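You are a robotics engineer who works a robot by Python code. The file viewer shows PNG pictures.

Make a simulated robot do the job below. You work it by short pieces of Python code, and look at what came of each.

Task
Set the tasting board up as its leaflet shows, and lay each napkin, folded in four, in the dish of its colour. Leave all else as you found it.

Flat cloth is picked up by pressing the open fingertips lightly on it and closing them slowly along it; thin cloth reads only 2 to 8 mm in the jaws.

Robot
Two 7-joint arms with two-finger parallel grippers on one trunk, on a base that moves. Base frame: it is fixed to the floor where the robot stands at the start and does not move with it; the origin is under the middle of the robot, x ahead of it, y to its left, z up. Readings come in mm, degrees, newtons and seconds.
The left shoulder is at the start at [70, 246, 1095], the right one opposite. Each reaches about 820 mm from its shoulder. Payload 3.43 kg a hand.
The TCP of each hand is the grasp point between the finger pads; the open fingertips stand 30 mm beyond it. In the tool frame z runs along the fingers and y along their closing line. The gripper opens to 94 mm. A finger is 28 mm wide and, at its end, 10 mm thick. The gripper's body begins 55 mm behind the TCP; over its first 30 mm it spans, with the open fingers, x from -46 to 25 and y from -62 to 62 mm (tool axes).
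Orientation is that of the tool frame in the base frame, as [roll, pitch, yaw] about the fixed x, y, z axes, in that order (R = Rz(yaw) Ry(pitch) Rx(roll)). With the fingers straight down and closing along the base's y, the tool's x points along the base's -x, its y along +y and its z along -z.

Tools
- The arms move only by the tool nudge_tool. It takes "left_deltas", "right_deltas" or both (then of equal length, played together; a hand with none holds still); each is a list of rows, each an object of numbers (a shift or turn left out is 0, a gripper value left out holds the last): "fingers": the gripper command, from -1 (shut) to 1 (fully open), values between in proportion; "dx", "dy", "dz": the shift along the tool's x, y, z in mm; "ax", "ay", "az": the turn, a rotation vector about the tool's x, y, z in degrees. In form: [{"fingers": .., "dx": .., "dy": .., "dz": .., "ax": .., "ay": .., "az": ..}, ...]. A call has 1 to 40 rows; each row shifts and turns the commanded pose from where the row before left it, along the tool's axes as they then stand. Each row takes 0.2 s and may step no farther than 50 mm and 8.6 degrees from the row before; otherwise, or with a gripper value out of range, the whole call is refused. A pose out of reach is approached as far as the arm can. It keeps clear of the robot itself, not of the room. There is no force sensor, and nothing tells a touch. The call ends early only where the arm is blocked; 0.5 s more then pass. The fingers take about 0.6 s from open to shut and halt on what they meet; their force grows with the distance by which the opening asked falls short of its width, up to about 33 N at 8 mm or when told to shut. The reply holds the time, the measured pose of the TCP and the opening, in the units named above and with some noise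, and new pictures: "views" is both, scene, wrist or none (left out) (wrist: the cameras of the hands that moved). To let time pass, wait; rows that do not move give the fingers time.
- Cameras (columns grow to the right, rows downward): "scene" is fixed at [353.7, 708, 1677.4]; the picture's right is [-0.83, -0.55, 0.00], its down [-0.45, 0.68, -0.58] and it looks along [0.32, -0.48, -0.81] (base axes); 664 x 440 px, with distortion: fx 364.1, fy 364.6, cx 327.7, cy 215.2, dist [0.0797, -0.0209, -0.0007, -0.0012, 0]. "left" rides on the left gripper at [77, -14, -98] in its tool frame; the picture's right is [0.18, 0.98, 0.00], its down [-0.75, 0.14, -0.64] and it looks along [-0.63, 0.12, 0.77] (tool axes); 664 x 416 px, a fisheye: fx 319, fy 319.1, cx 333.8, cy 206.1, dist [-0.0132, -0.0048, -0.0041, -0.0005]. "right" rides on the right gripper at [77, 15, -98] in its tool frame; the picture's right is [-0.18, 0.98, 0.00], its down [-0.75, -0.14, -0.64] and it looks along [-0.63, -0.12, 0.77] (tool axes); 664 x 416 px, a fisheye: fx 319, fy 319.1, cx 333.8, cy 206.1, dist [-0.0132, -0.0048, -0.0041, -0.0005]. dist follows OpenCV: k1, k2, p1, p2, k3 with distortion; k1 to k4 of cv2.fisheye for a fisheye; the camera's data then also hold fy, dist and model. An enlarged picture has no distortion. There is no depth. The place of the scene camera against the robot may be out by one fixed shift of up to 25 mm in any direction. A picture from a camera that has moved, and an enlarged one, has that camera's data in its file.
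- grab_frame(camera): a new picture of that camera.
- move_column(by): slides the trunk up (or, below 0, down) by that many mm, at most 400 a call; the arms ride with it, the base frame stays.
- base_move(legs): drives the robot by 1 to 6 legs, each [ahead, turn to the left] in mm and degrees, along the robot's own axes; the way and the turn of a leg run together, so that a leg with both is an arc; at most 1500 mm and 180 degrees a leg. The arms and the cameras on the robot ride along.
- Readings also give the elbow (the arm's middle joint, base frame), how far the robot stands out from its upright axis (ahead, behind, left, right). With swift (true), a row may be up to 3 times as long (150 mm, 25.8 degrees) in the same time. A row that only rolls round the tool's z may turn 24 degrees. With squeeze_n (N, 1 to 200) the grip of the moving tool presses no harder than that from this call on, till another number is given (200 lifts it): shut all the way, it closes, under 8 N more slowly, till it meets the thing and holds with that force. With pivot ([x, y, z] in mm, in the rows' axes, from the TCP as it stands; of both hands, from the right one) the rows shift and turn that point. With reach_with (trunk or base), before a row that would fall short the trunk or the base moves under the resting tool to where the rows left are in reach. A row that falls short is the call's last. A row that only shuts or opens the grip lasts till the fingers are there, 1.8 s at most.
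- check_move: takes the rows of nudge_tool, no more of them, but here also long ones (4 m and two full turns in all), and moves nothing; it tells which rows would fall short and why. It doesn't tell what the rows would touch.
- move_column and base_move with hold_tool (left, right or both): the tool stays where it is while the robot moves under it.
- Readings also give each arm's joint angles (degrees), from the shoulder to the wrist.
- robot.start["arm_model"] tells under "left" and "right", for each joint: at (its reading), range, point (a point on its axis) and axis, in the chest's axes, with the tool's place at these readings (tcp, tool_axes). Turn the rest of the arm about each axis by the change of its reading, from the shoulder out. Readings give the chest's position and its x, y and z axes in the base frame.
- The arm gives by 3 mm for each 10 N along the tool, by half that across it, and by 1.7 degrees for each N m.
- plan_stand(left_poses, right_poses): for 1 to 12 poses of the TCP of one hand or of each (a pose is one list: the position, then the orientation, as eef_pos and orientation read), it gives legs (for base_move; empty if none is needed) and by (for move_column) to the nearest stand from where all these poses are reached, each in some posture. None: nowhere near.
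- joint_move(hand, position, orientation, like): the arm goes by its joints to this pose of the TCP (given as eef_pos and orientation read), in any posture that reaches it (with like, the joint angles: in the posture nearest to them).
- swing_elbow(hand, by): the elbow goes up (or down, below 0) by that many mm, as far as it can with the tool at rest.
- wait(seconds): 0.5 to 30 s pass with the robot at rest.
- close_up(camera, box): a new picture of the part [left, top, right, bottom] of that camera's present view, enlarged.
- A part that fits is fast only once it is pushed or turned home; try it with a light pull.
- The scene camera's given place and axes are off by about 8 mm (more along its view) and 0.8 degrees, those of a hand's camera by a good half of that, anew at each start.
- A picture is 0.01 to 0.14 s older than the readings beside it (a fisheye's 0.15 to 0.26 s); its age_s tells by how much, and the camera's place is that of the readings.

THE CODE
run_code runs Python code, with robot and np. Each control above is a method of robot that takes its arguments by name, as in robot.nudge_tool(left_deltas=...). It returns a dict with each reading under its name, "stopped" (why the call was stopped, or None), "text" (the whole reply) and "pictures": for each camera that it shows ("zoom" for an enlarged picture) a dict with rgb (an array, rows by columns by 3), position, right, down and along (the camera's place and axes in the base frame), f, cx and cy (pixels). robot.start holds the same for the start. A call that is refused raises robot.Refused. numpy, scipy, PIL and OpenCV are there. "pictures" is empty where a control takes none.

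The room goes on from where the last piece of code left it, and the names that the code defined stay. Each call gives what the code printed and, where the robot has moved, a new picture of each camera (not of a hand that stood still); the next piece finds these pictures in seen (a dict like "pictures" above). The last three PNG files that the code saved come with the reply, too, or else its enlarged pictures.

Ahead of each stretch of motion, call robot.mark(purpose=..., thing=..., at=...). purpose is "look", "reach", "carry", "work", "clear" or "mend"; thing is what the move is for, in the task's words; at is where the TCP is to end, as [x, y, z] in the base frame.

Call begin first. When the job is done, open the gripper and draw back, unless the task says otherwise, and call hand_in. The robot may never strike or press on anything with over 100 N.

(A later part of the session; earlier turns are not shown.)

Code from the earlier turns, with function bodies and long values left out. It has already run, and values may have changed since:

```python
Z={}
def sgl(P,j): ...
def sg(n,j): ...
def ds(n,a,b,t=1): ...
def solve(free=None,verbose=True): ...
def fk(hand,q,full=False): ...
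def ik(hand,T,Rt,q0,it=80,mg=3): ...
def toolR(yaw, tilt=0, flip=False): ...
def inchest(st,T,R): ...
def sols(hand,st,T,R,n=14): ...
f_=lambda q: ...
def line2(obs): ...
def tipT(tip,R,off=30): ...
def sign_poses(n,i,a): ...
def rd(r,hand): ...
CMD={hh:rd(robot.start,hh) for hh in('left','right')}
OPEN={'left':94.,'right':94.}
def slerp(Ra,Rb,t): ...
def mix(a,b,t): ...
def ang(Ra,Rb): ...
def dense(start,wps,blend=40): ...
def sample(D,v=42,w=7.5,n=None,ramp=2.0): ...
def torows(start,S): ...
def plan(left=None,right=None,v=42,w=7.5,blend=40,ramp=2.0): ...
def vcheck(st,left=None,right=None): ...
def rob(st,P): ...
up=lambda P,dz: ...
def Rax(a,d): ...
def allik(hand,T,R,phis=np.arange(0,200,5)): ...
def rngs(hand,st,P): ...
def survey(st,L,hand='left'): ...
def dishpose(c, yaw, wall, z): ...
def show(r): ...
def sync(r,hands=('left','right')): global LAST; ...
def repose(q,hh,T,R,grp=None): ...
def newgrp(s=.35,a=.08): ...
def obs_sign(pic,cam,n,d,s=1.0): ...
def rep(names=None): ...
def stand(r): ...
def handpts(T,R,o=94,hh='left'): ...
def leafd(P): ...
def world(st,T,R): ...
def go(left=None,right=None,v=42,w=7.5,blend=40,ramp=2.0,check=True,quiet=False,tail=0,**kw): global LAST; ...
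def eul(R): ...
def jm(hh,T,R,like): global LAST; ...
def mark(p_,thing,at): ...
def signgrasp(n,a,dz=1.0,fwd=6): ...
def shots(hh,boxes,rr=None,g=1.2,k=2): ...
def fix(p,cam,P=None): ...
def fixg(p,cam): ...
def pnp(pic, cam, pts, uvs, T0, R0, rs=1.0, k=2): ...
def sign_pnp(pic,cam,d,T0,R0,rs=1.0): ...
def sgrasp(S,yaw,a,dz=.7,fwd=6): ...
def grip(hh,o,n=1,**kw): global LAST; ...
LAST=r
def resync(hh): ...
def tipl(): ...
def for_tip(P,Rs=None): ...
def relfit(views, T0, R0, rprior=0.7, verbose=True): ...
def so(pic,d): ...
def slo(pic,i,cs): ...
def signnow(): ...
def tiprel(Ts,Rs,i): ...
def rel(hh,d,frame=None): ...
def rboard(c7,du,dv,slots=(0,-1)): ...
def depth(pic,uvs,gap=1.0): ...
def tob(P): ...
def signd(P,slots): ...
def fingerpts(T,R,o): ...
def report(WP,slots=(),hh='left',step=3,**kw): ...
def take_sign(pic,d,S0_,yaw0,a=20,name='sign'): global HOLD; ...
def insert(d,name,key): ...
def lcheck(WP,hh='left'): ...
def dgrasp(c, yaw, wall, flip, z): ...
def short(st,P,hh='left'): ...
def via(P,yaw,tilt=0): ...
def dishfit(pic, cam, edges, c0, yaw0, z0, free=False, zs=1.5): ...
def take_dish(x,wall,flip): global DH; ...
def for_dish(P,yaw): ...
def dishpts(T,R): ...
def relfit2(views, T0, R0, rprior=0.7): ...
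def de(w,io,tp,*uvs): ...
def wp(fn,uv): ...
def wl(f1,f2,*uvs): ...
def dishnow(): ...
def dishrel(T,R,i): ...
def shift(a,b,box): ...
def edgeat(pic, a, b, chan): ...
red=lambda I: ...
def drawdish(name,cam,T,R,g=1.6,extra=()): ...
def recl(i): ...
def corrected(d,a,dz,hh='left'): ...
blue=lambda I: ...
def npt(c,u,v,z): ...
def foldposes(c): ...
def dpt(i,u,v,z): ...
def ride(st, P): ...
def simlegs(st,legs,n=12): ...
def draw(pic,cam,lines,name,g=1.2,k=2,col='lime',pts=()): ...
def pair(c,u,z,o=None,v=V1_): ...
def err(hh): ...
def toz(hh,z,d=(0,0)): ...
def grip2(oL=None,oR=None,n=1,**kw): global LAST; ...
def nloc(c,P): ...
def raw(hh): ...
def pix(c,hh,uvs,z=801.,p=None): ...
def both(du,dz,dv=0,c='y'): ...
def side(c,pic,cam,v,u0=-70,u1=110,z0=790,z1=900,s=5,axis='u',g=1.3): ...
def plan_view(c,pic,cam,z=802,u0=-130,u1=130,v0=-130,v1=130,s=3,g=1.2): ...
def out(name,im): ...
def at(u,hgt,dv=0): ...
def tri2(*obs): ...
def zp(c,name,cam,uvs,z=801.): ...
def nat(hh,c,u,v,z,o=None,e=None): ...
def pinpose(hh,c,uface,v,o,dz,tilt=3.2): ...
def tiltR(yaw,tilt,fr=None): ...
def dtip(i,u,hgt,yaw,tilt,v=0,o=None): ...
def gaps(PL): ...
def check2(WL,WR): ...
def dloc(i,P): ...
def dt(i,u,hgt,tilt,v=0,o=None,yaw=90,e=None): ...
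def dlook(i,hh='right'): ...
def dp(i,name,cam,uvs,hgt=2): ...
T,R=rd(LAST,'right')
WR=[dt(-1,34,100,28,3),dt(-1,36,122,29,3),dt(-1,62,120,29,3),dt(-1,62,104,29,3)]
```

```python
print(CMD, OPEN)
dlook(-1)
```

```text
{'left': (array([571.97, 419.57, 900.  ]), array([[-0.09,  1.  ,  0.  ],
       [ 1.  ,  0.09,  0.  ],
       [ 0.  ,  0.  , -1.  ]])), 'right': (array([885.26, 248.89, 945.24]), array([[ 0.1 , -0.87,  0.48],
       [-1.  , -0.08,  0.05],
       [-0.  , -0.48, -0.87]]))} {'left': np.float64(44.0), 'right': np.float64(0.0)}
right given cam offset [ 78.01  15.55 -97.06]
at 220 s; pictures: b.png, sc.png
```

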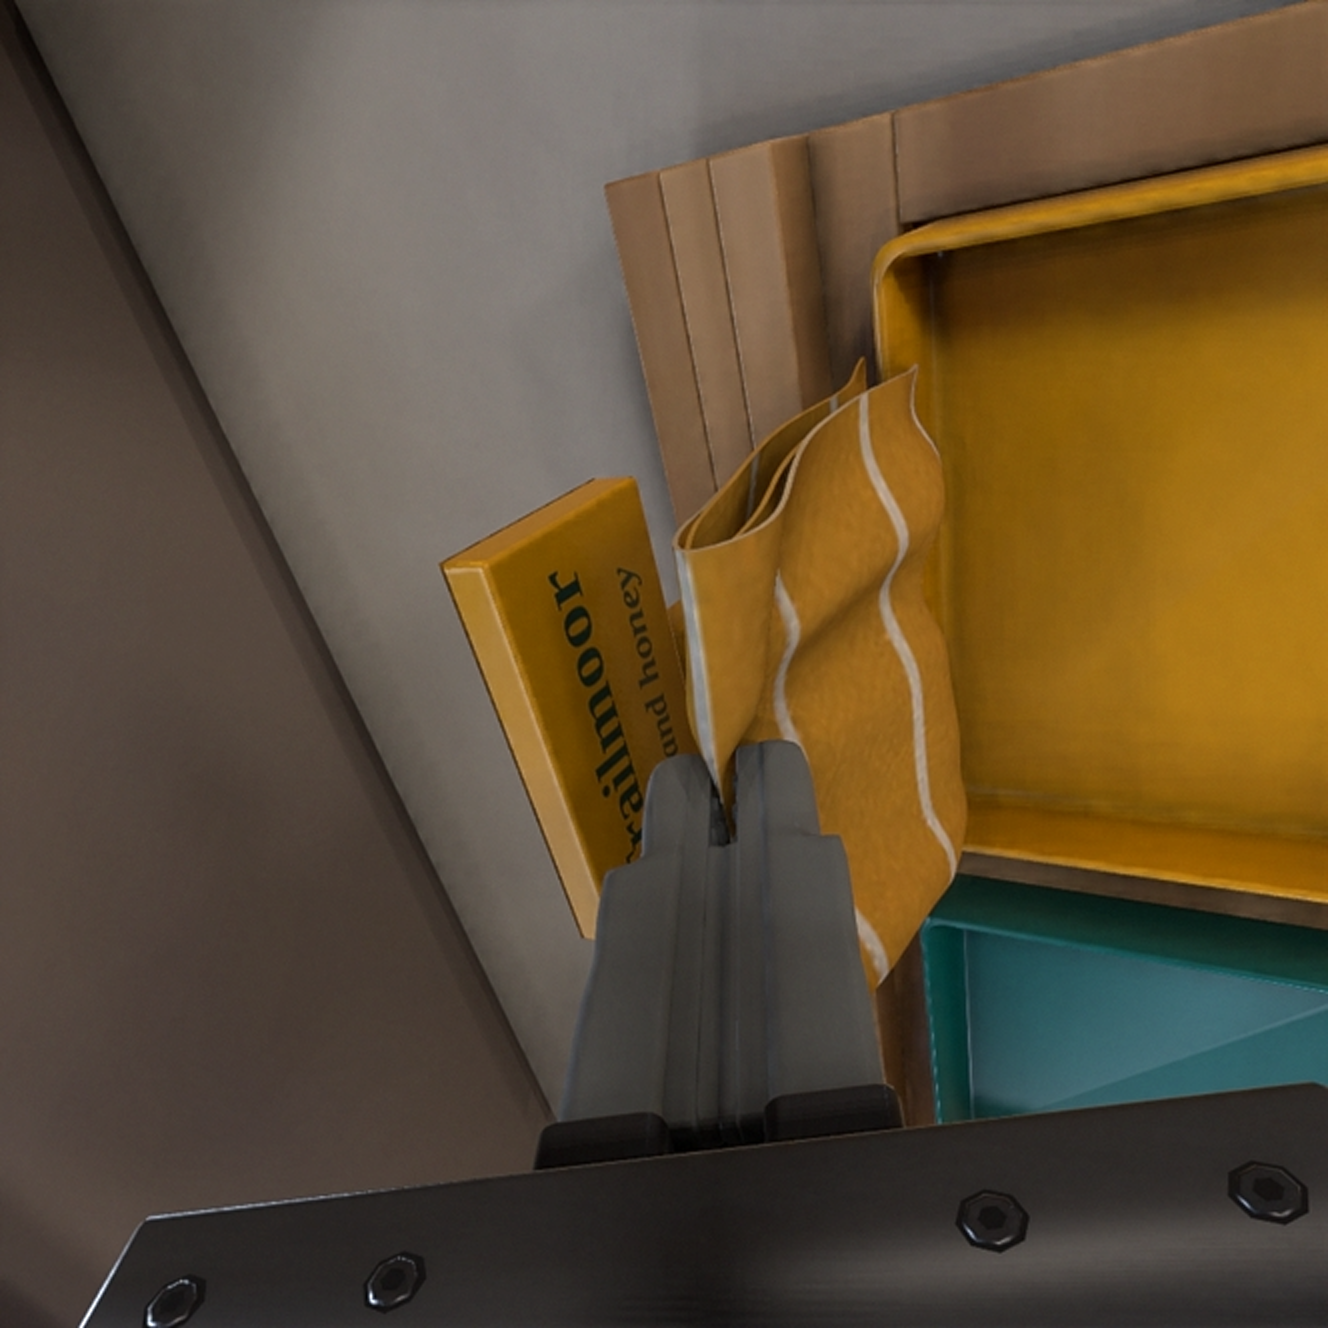

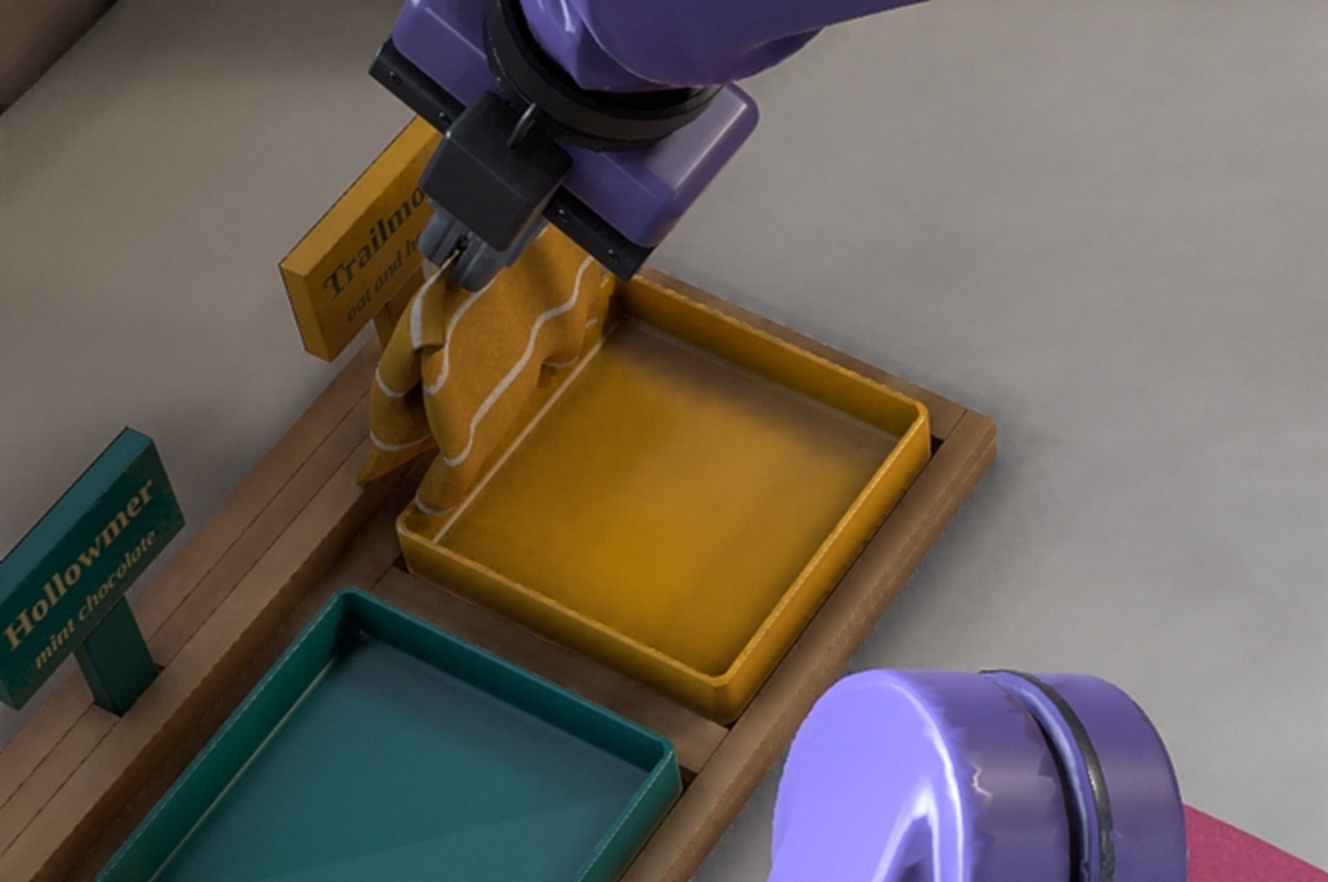

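```python
mark('carry','yellow napkin',dt(-1,-35,7,15,3)[0])
W=[dt(-1,52,100,29,3),dt(-1,45,84,28,3)]
go(right=W,v=12,blend=8)
dlook(-1)
```

```text
4 rows
None t 221.2 base [201.6, 325.6, -12.0] chest [198.4, 322.2, 1203.4]
  left [574.  418.  901.5] [179.9, 0.1, 94.8] open 44.1 err [ 2.03 -1.57  1.5 ] [-0.09 -0.11 -0.13] q [ 32.  54. 126. 133.  14. 124. 129.] elbow [ 478.  740. 1050.]
  right [868.4 247.7 924.7] [-152.2, 0.1, -84.6] open 2.6 err [-0.4   0.41 -0.79] [ 0.08  0.21 -0.15] q [ 92.  -9.  58.  44. -68. -54. -35.] elbow [ 508.   73. 1199.]
right given cam offset [ 76.43  13.61 -96.52]
at 221 s; pictures: scene, right, b.png, sc.png
```

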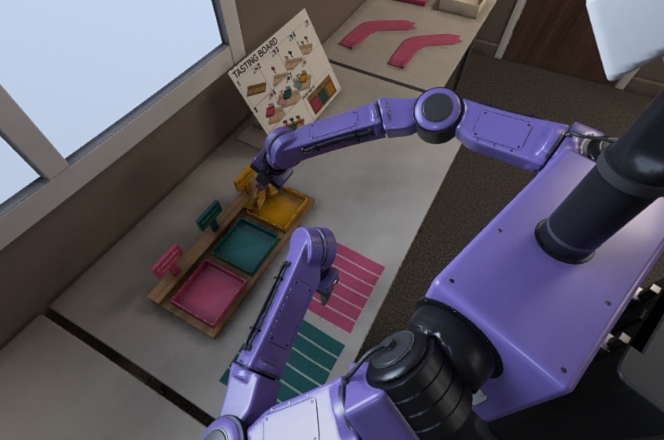

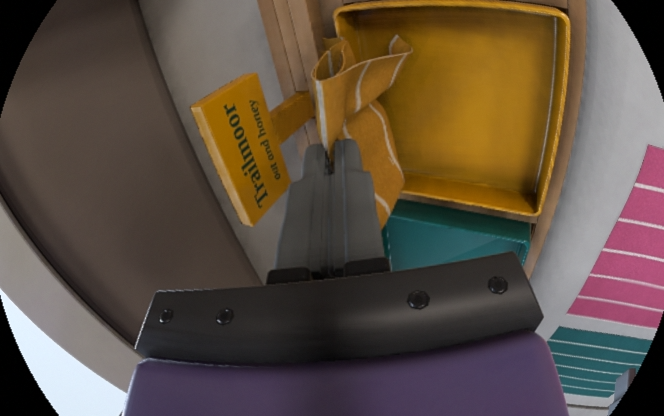

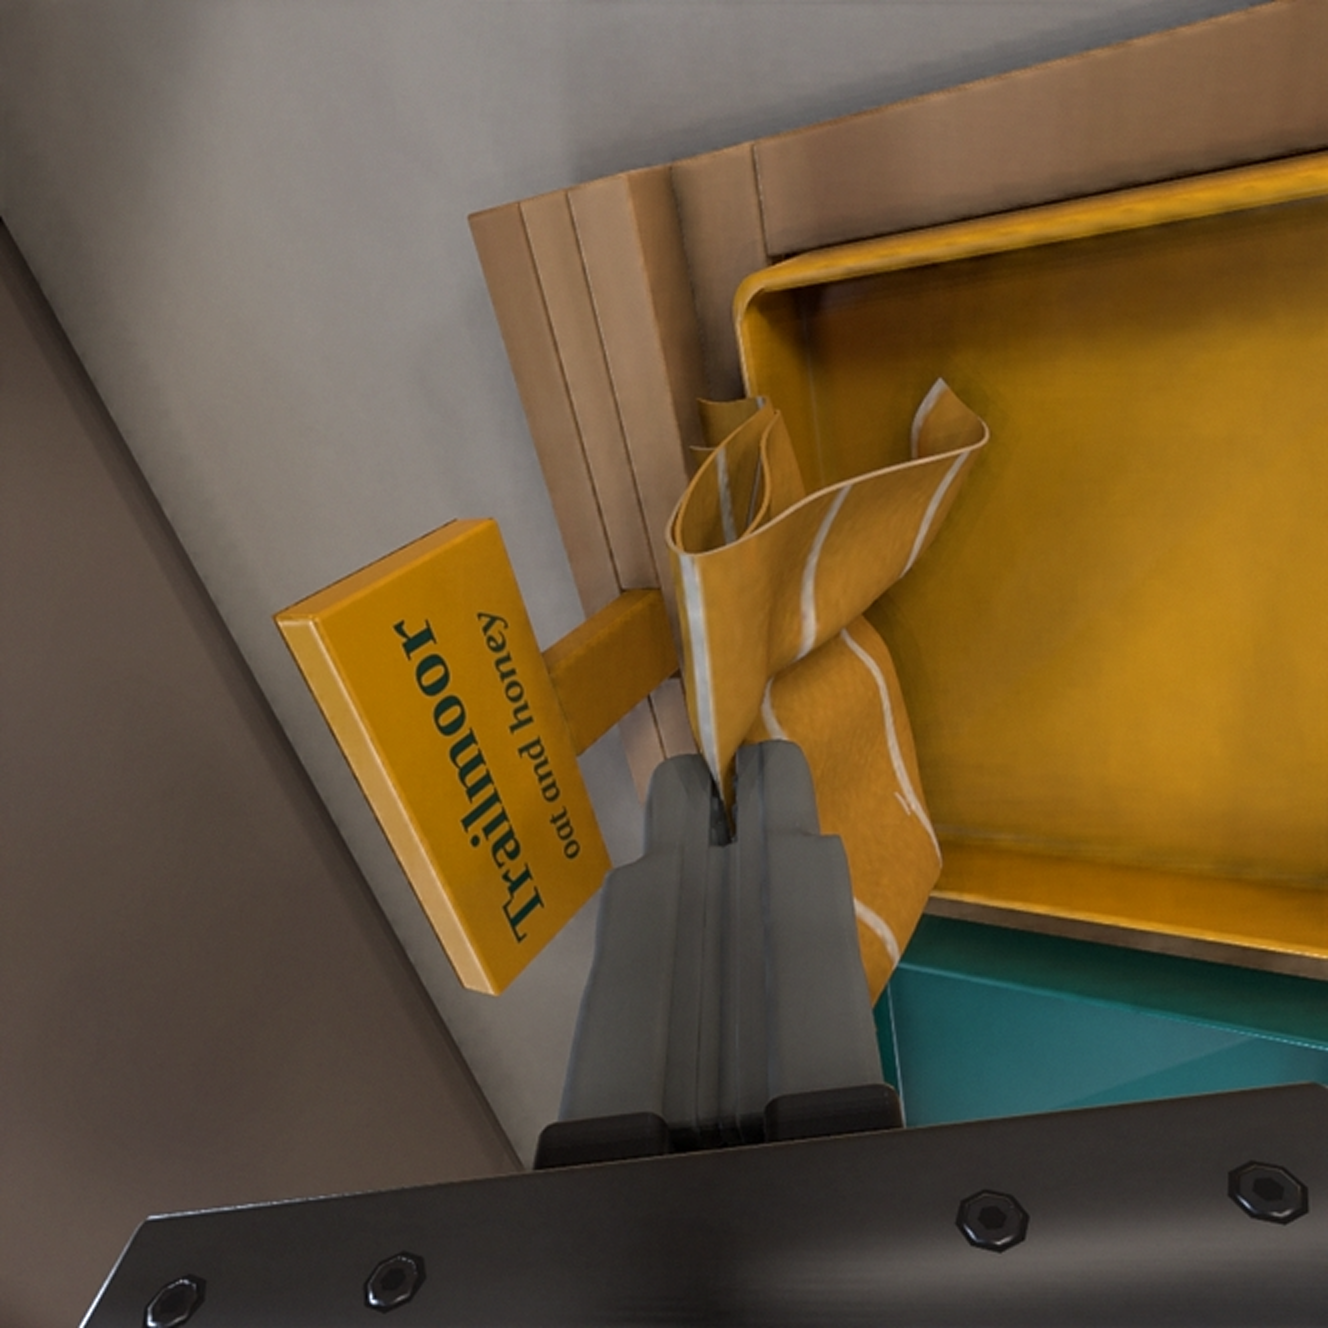

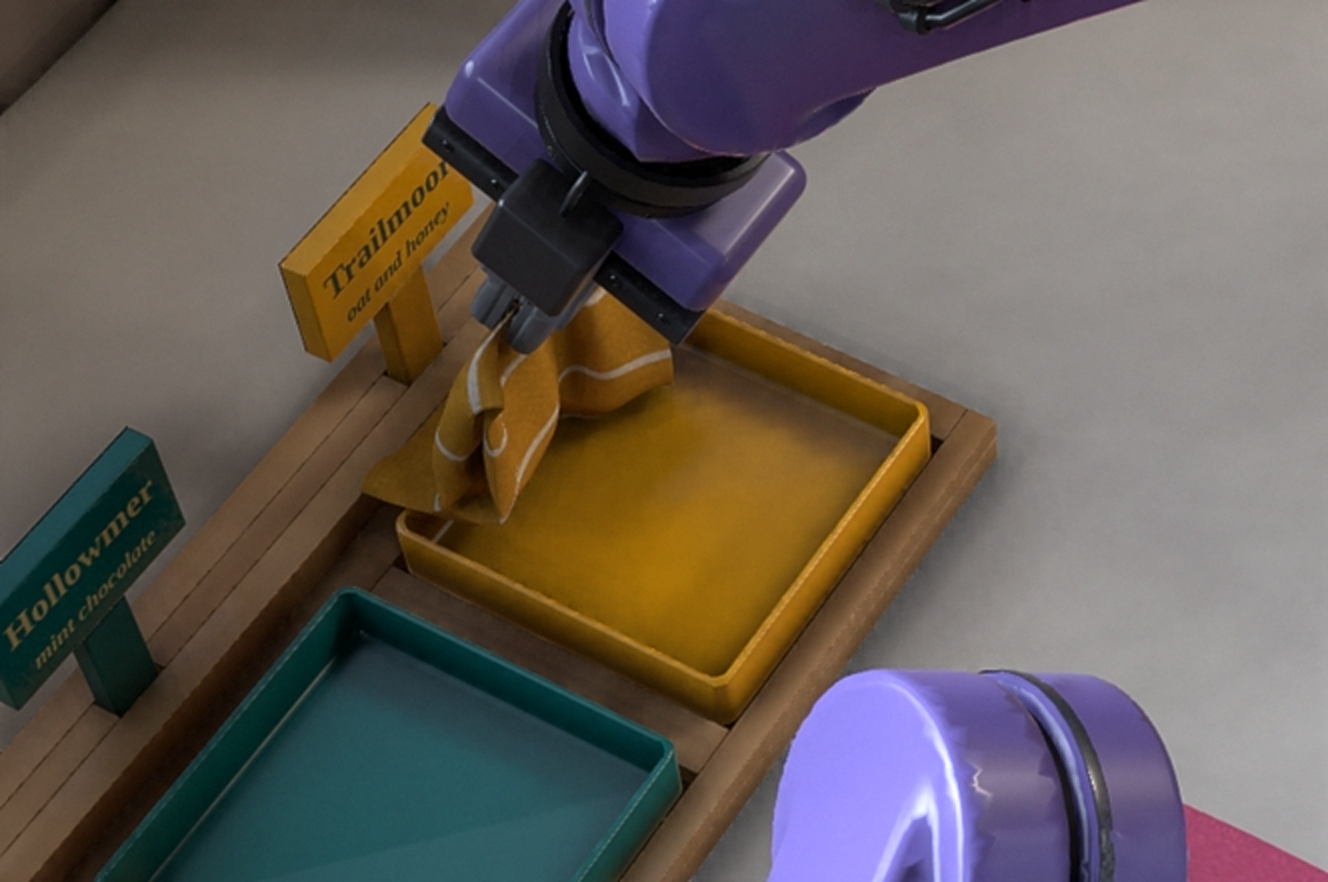

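```python
print(dp(-1,'b','right',[(940,380),(985,432),(912,440)],2))
print(dp(-1,'b','right',[(985,432)],10))
print(dp(-1,'b','right',[(700,400),(690,448)],22))
print(dp(-1,'sc','scene',[(672,382),(560,420),(503,522),(363,490)],2))
print(dp(-1,'sc','scene',[(503,522),(363,490)],22))
print(dloc(-1,tri2((Z['b'],'right',(985,432)),(Z['sc'],'scene',(672,382)))[0] if isinstance(tri2((Z['b'],'right',(985,432)),(Z['sc'],'scene',(672,382))),tuple) else tri2((Z['b'],'right',(985,432)),(Z['sc'],'scene',(672,382)))))
```

```text
[[ 35.9 -41.6   2. ]
 [ 27.7 -32.1   2. ]
 [ 42.1 -31.8   2. ]]
[[ 25.3 -34.   10. ]]
[[ 75.9 -46.6  22. ]
 [ 80.2 -38.6  22. ]]
[[ 30.1 -44.6   2. ]
 [ 54.4 -12.1   2. ]
 [ 46.3  32.8   2. ]
 [ 95.2  44.8   2. ]]
[[35.2 43.2 22. ]
 [83.  54.9 22. ]]
[ 22.9 -35.7  16.5]
at 221 s; pictures: none, as the robot has not moved
```

```python
mark('mend','yellow napkin',dt(-1,68,92,29,3)[0])
W=[dt(-1,50,108,29,3),dt(-1,69,114,29,3),dt(-1,68,92,29,3)]
report(W,slots=(-1,0,1),hh='right',v=14,blend=10)
go(right=W,v=14,blend=10)
dlook(-1)
```

```text
6 every row is in reach
   [870. 247. 930.] leaf 207 low 898 signs 41.0
   [891. 249. 949.] leaf 203 low 917 signs 21.7
6 rows
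None t 223.0 base [201.6, 325.6, -12.0] chest [198.6, 322.4, 1203.4]
  left [574.1 418.1 901.4] [179.9, 0.1, 94.8] open 44.1 err [ 2.13 -1.47  1.4 ] [-0.09 -0.11 -0.13] q [ 32.  54. 126. 133.  14. 124. 129.] elbow [ 478.  740. 1050.]
  right [889.1 249.9 933.4] [-151.3, 0.1, -84.6] open 2.6 err [-2.13  0.43  0.16] [ 0.07  0.31 -0.15] q [ 88. -14.  60.  31. -65. -56. -43.] elbow [ 505.  101. 1178.]
right given cam offset [ 76.6   13.77 -96.62]
at 223 s; pictures: scene, right, b.png, sc.png
```

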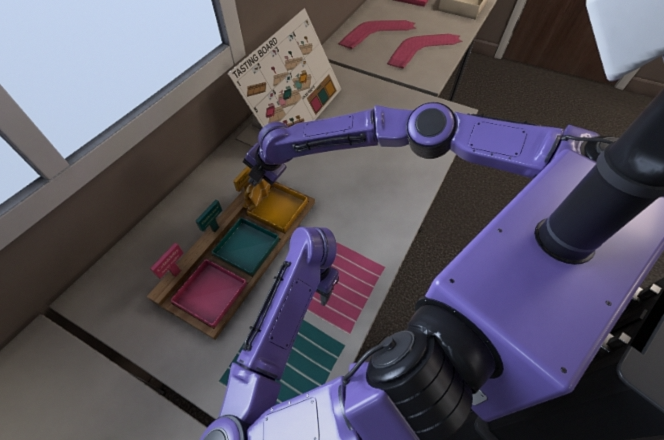

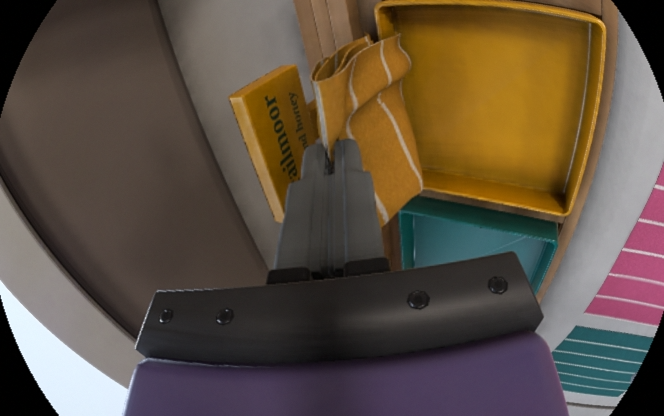

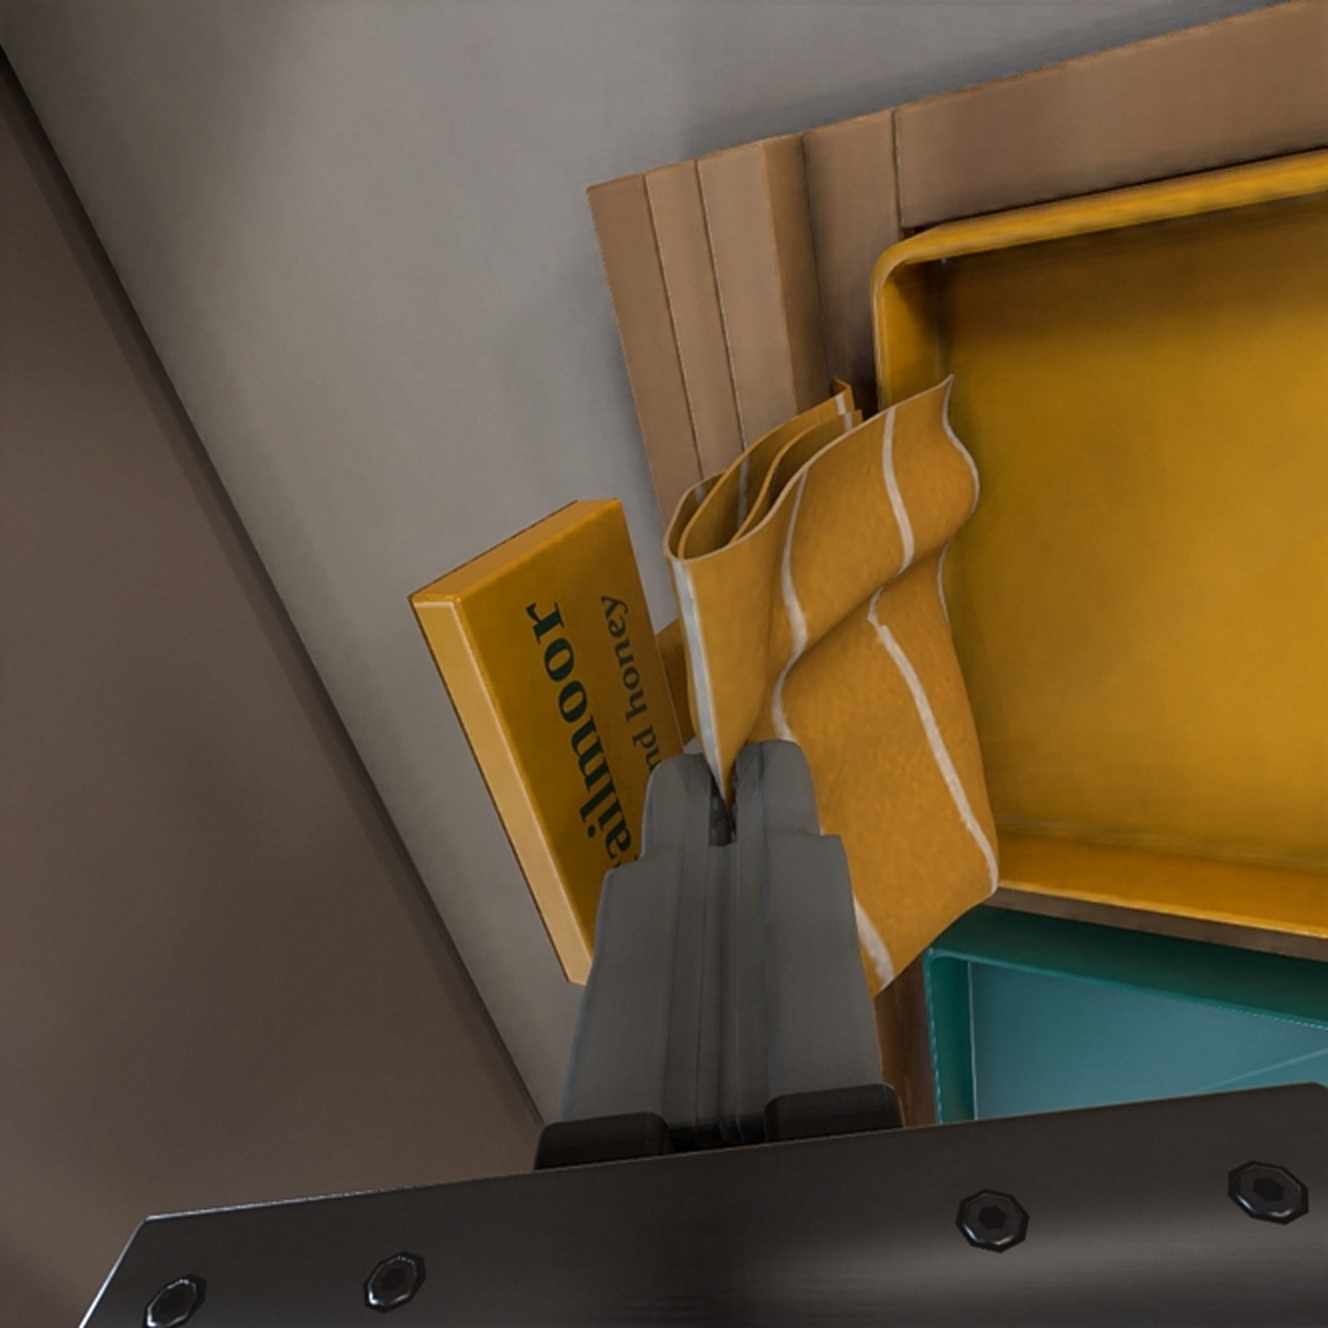

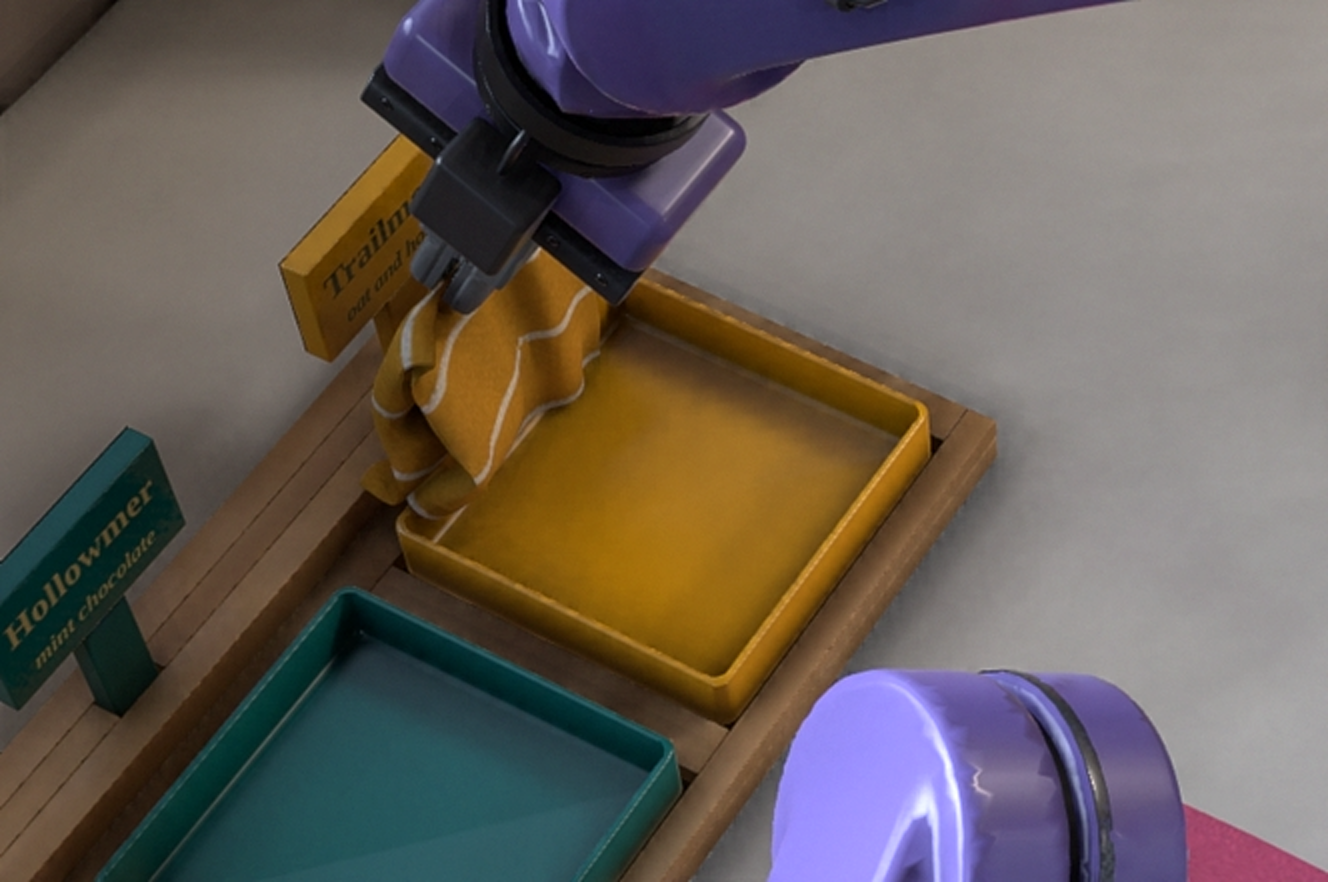

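```python
mark('carry','yellow napkin',dt(-1,-35,9,16,3)[0])
W=[dt(-1,64,82,29,3),dt(-1,36,73,27,3),dt(-1,-35,9,16,3)]
go(right=W,v=13,blend=12)
dlook(-1)
```

```text
12 rows
None t 226.1 base [201.6, 325.6, -12.0] chest [198.0, 321.2, 1203.0]
  left [573.8 417.9 901.6] [179.9, 0.1, 94.8] open 44.1 err [ 1.83 -1.67  1.6 ] [-0.09 -0.11 -0.13] q [ 32.  54. 126. 133.  14. 124. 129.] elbow [ 478.  740. 1050.]
  right [794.7 239.2 852.8] [-164.0, 0.2, -84.6] open 2.1 err [-0.26 -0.92 -0.04] [ 0.2   0.02 -0.15] q [ 90.  -4.  55.  57. -66. -58. -30.] elbow [ 504.   48. 1188.]
right given cam offset [ 76.61  15.16 -98.15]
at 226 s; pictures: scene, right, b.png, sc.png
```

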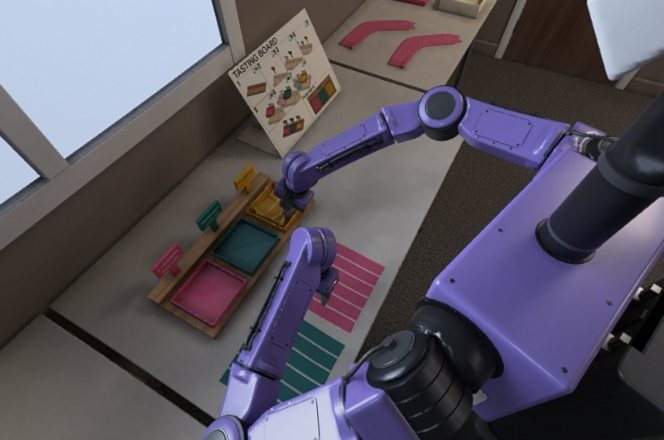

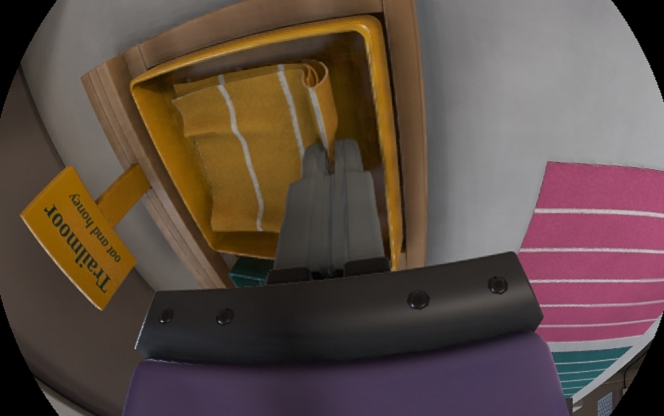

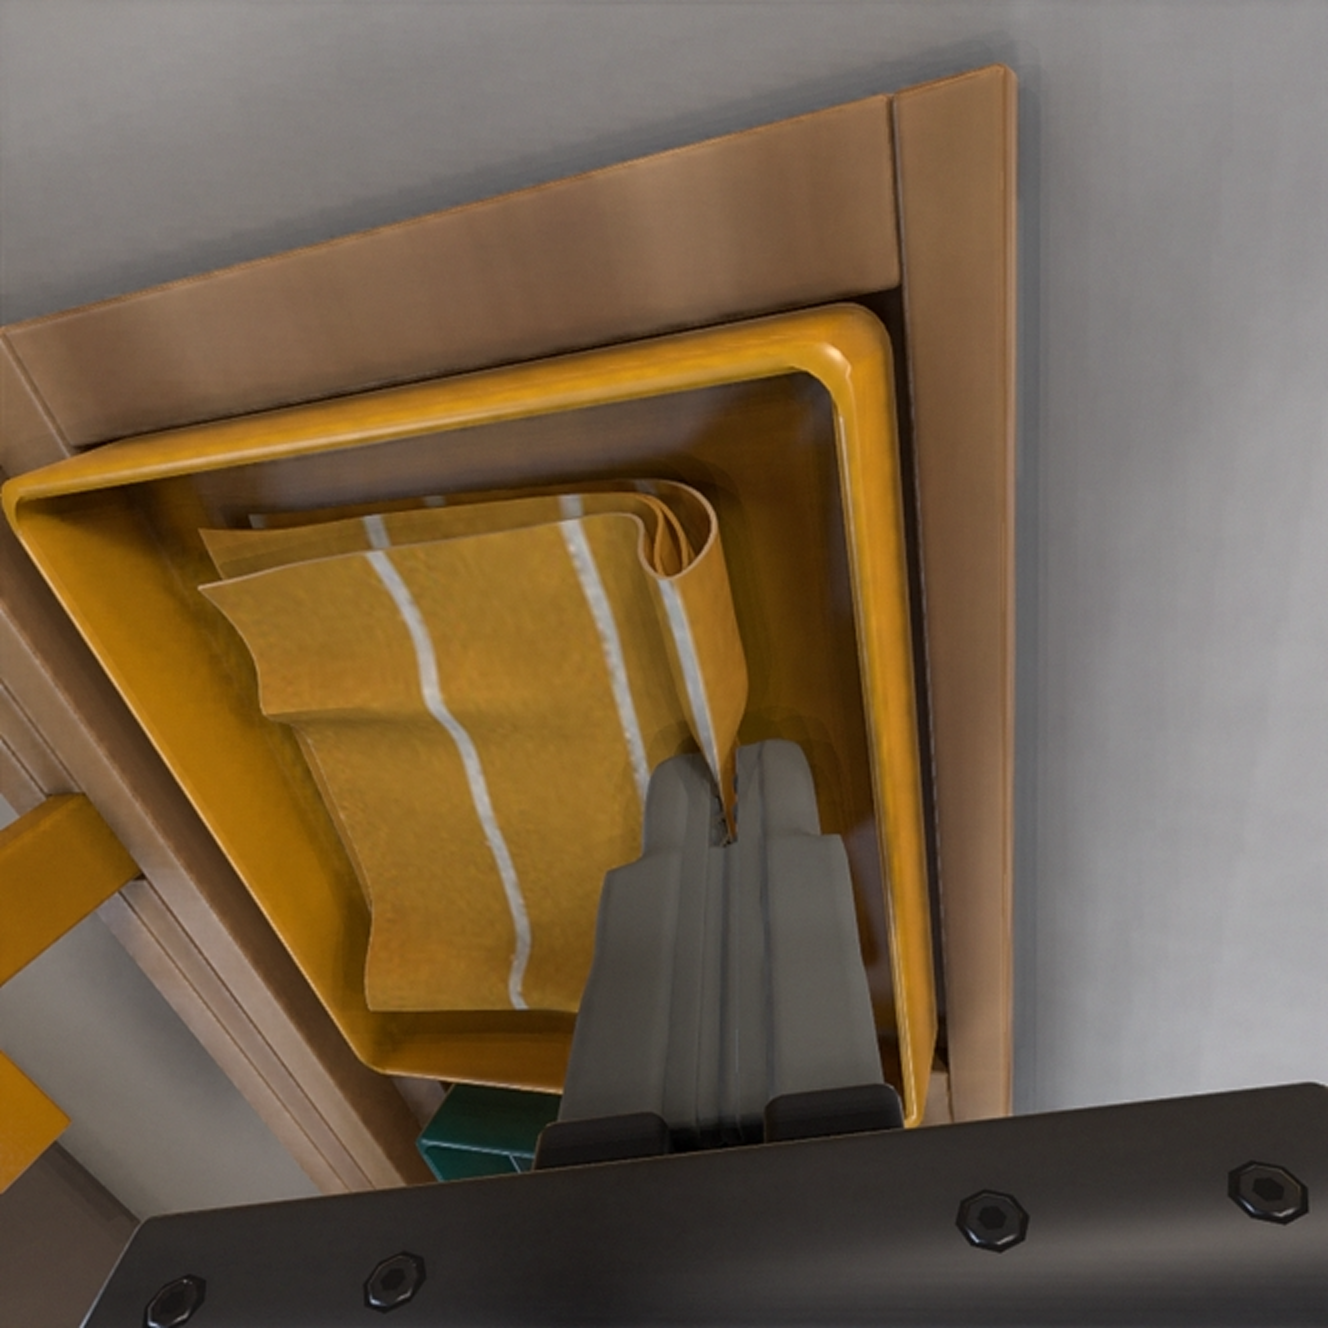

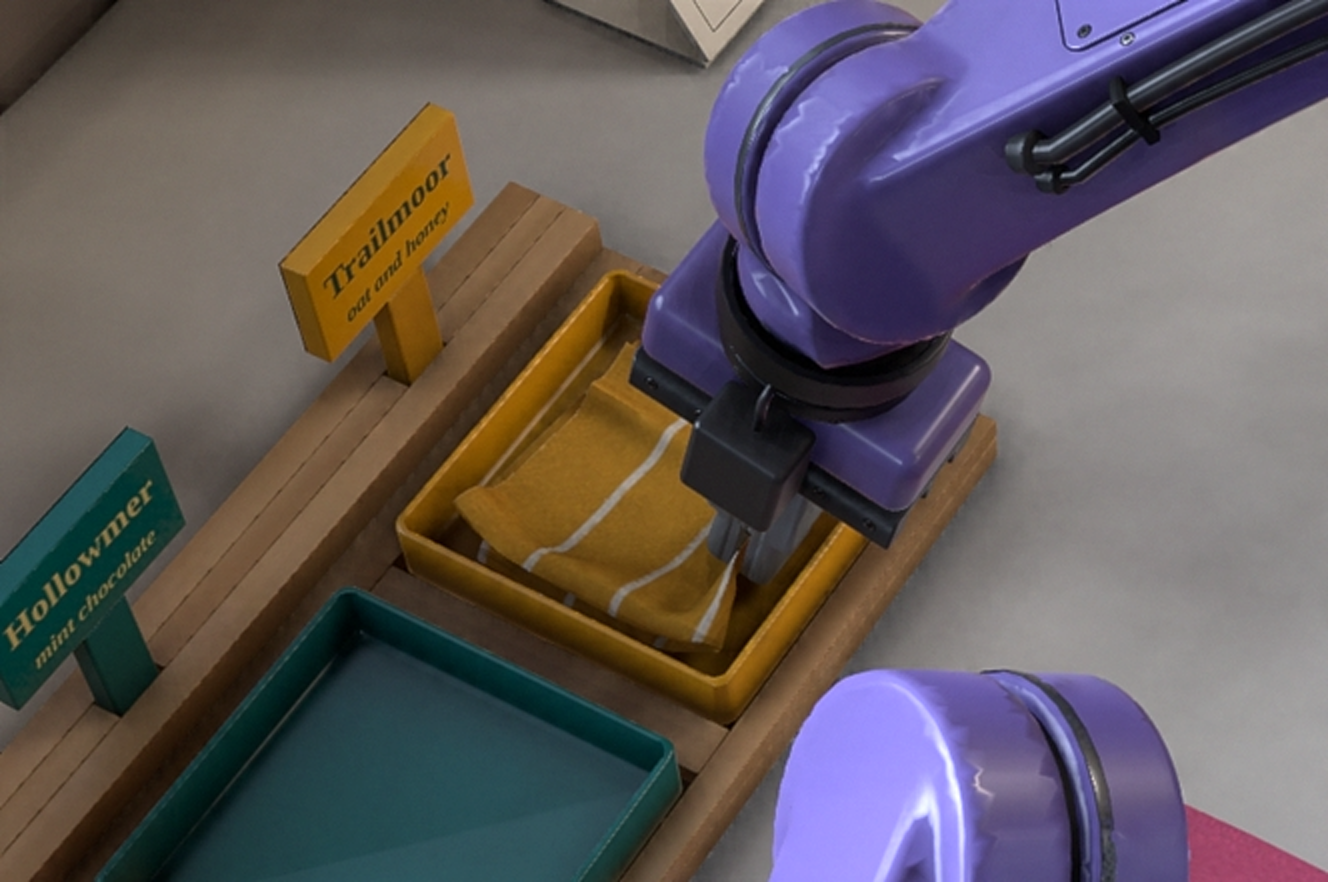

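```python
print('bottom',dp(-1,'b','right',[(250,515)],1))
print('2nd',dp(-1,'b','right',[(200,528)],3))
print('top',dp(-1,'b','right',[(198,588),(368,1008)],5))
print('fold',dp(-1,'b','right',[(718,525),(690,487)],5))
print('sc',dp(-1,'sc','scene',[(457,497),(480,562),(628,345),(718,650)],8))
for a,b in [((368,1008),(457,497)),((520,1006),(527,568))]:
    print(tri2((Z['b'],'right',a),(Z['sc'],'scene',b)))
    r_=tri2((Z['b'],'right',a),(Z['sc'],'scene',b)); print(dloc(-1,r_[0] if isinstance(r_,tuple) else r_))
```

```text
bottom [[ 41.8 -51.6   1. ]]
2nd [[ 51.1 -51.2   3. ]]
top [[ 56.2 -42.4   5. ]
 [ 76.3  61.1   5. ]]
fold [[-38.9 -42.7   5. ]
 [-36.  -47.9   5. ]]
sc [[ 62.4  34.9   8. ]
 [ 40.2  52.9   8. ]
 [ 49.2 -47.2   8. ]
 [-47.3  44.    8. ]]
(array([887.8 , 288.02, 835.94]), [0.1, 0.1])
[54.4 42.1 21.9]
(array([856.78, 291.88, 825.65]), [0.5, 0.5])
[23.9 49.  11.7]
at 226 s; pictures: none, as the robot has not moved
```

```python
mark('carry','yellow napkin',dt(-1,-40,8,10,3)[0])
go(right=[dt(-1,-40,8,10,3)],v=8,quiet=True)
mark('clear','yellow napkin',dt(-1,-70,80,10,3)[0])
grip('right',11,2)
go(right=[dt(-1,-41,16,10,3,11),dt(-1,-43,26,10,3,11),dt(-1,-70,80,8,3,30)],v=16,blend=6)
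dlook(-1)
```

```text
None t 227.9 base [201.6, 325.6, -12.0] chest [198.3, 321.3, 1202.9]
  left [574.1 418.  901.5] [179.9, 0.1, 94.8] open 44.1 err [ 2.13 -1.57  1.5 ] [-0.09 -0.11 -0.13] q [ 32.  54. 126. 133.  14. 124. 129.] elbow [ 478.  740. 1050.]
  right [793.  241.3 851.3] [-170.0, 0.3, -84.5] open 10.8 err [-0.03  1.37 -1.24] [ 0.3   0.03 -0.05] q [ 87.  -6.  58.  49. -58. -66. -35.] elbow [ 505.   63. 1172.]
7 rows
None t 230.1 base [201.6, 325.6, -12.0] chest [198.3, 322.3, 1199.9]
  left [574.  417.9 901.5] [179.9, 0.1, 94.8] open 44.1 err [ 2.03 -1.67  1.5 ] [-0.09 -0.11 -0.13] q [ 33.  54. 126. 133.  15. 124. 129.] elbow [ 480.  737. 1048.]
  right [762.  238.5 924.3] [-171.8, 0.1, -84.4] open 30.0 err [-2.2   1.37 -0.41] [ 0.12 -0.19  0.05] q [100.   1.  59.  67. -54. -71. -26.] elbow [ 503.   27. 1231.]
right given cam offset [ 76.66  12.41 -96.29]
at 230 s; pictures: scene, right, b.png, sc.png
```

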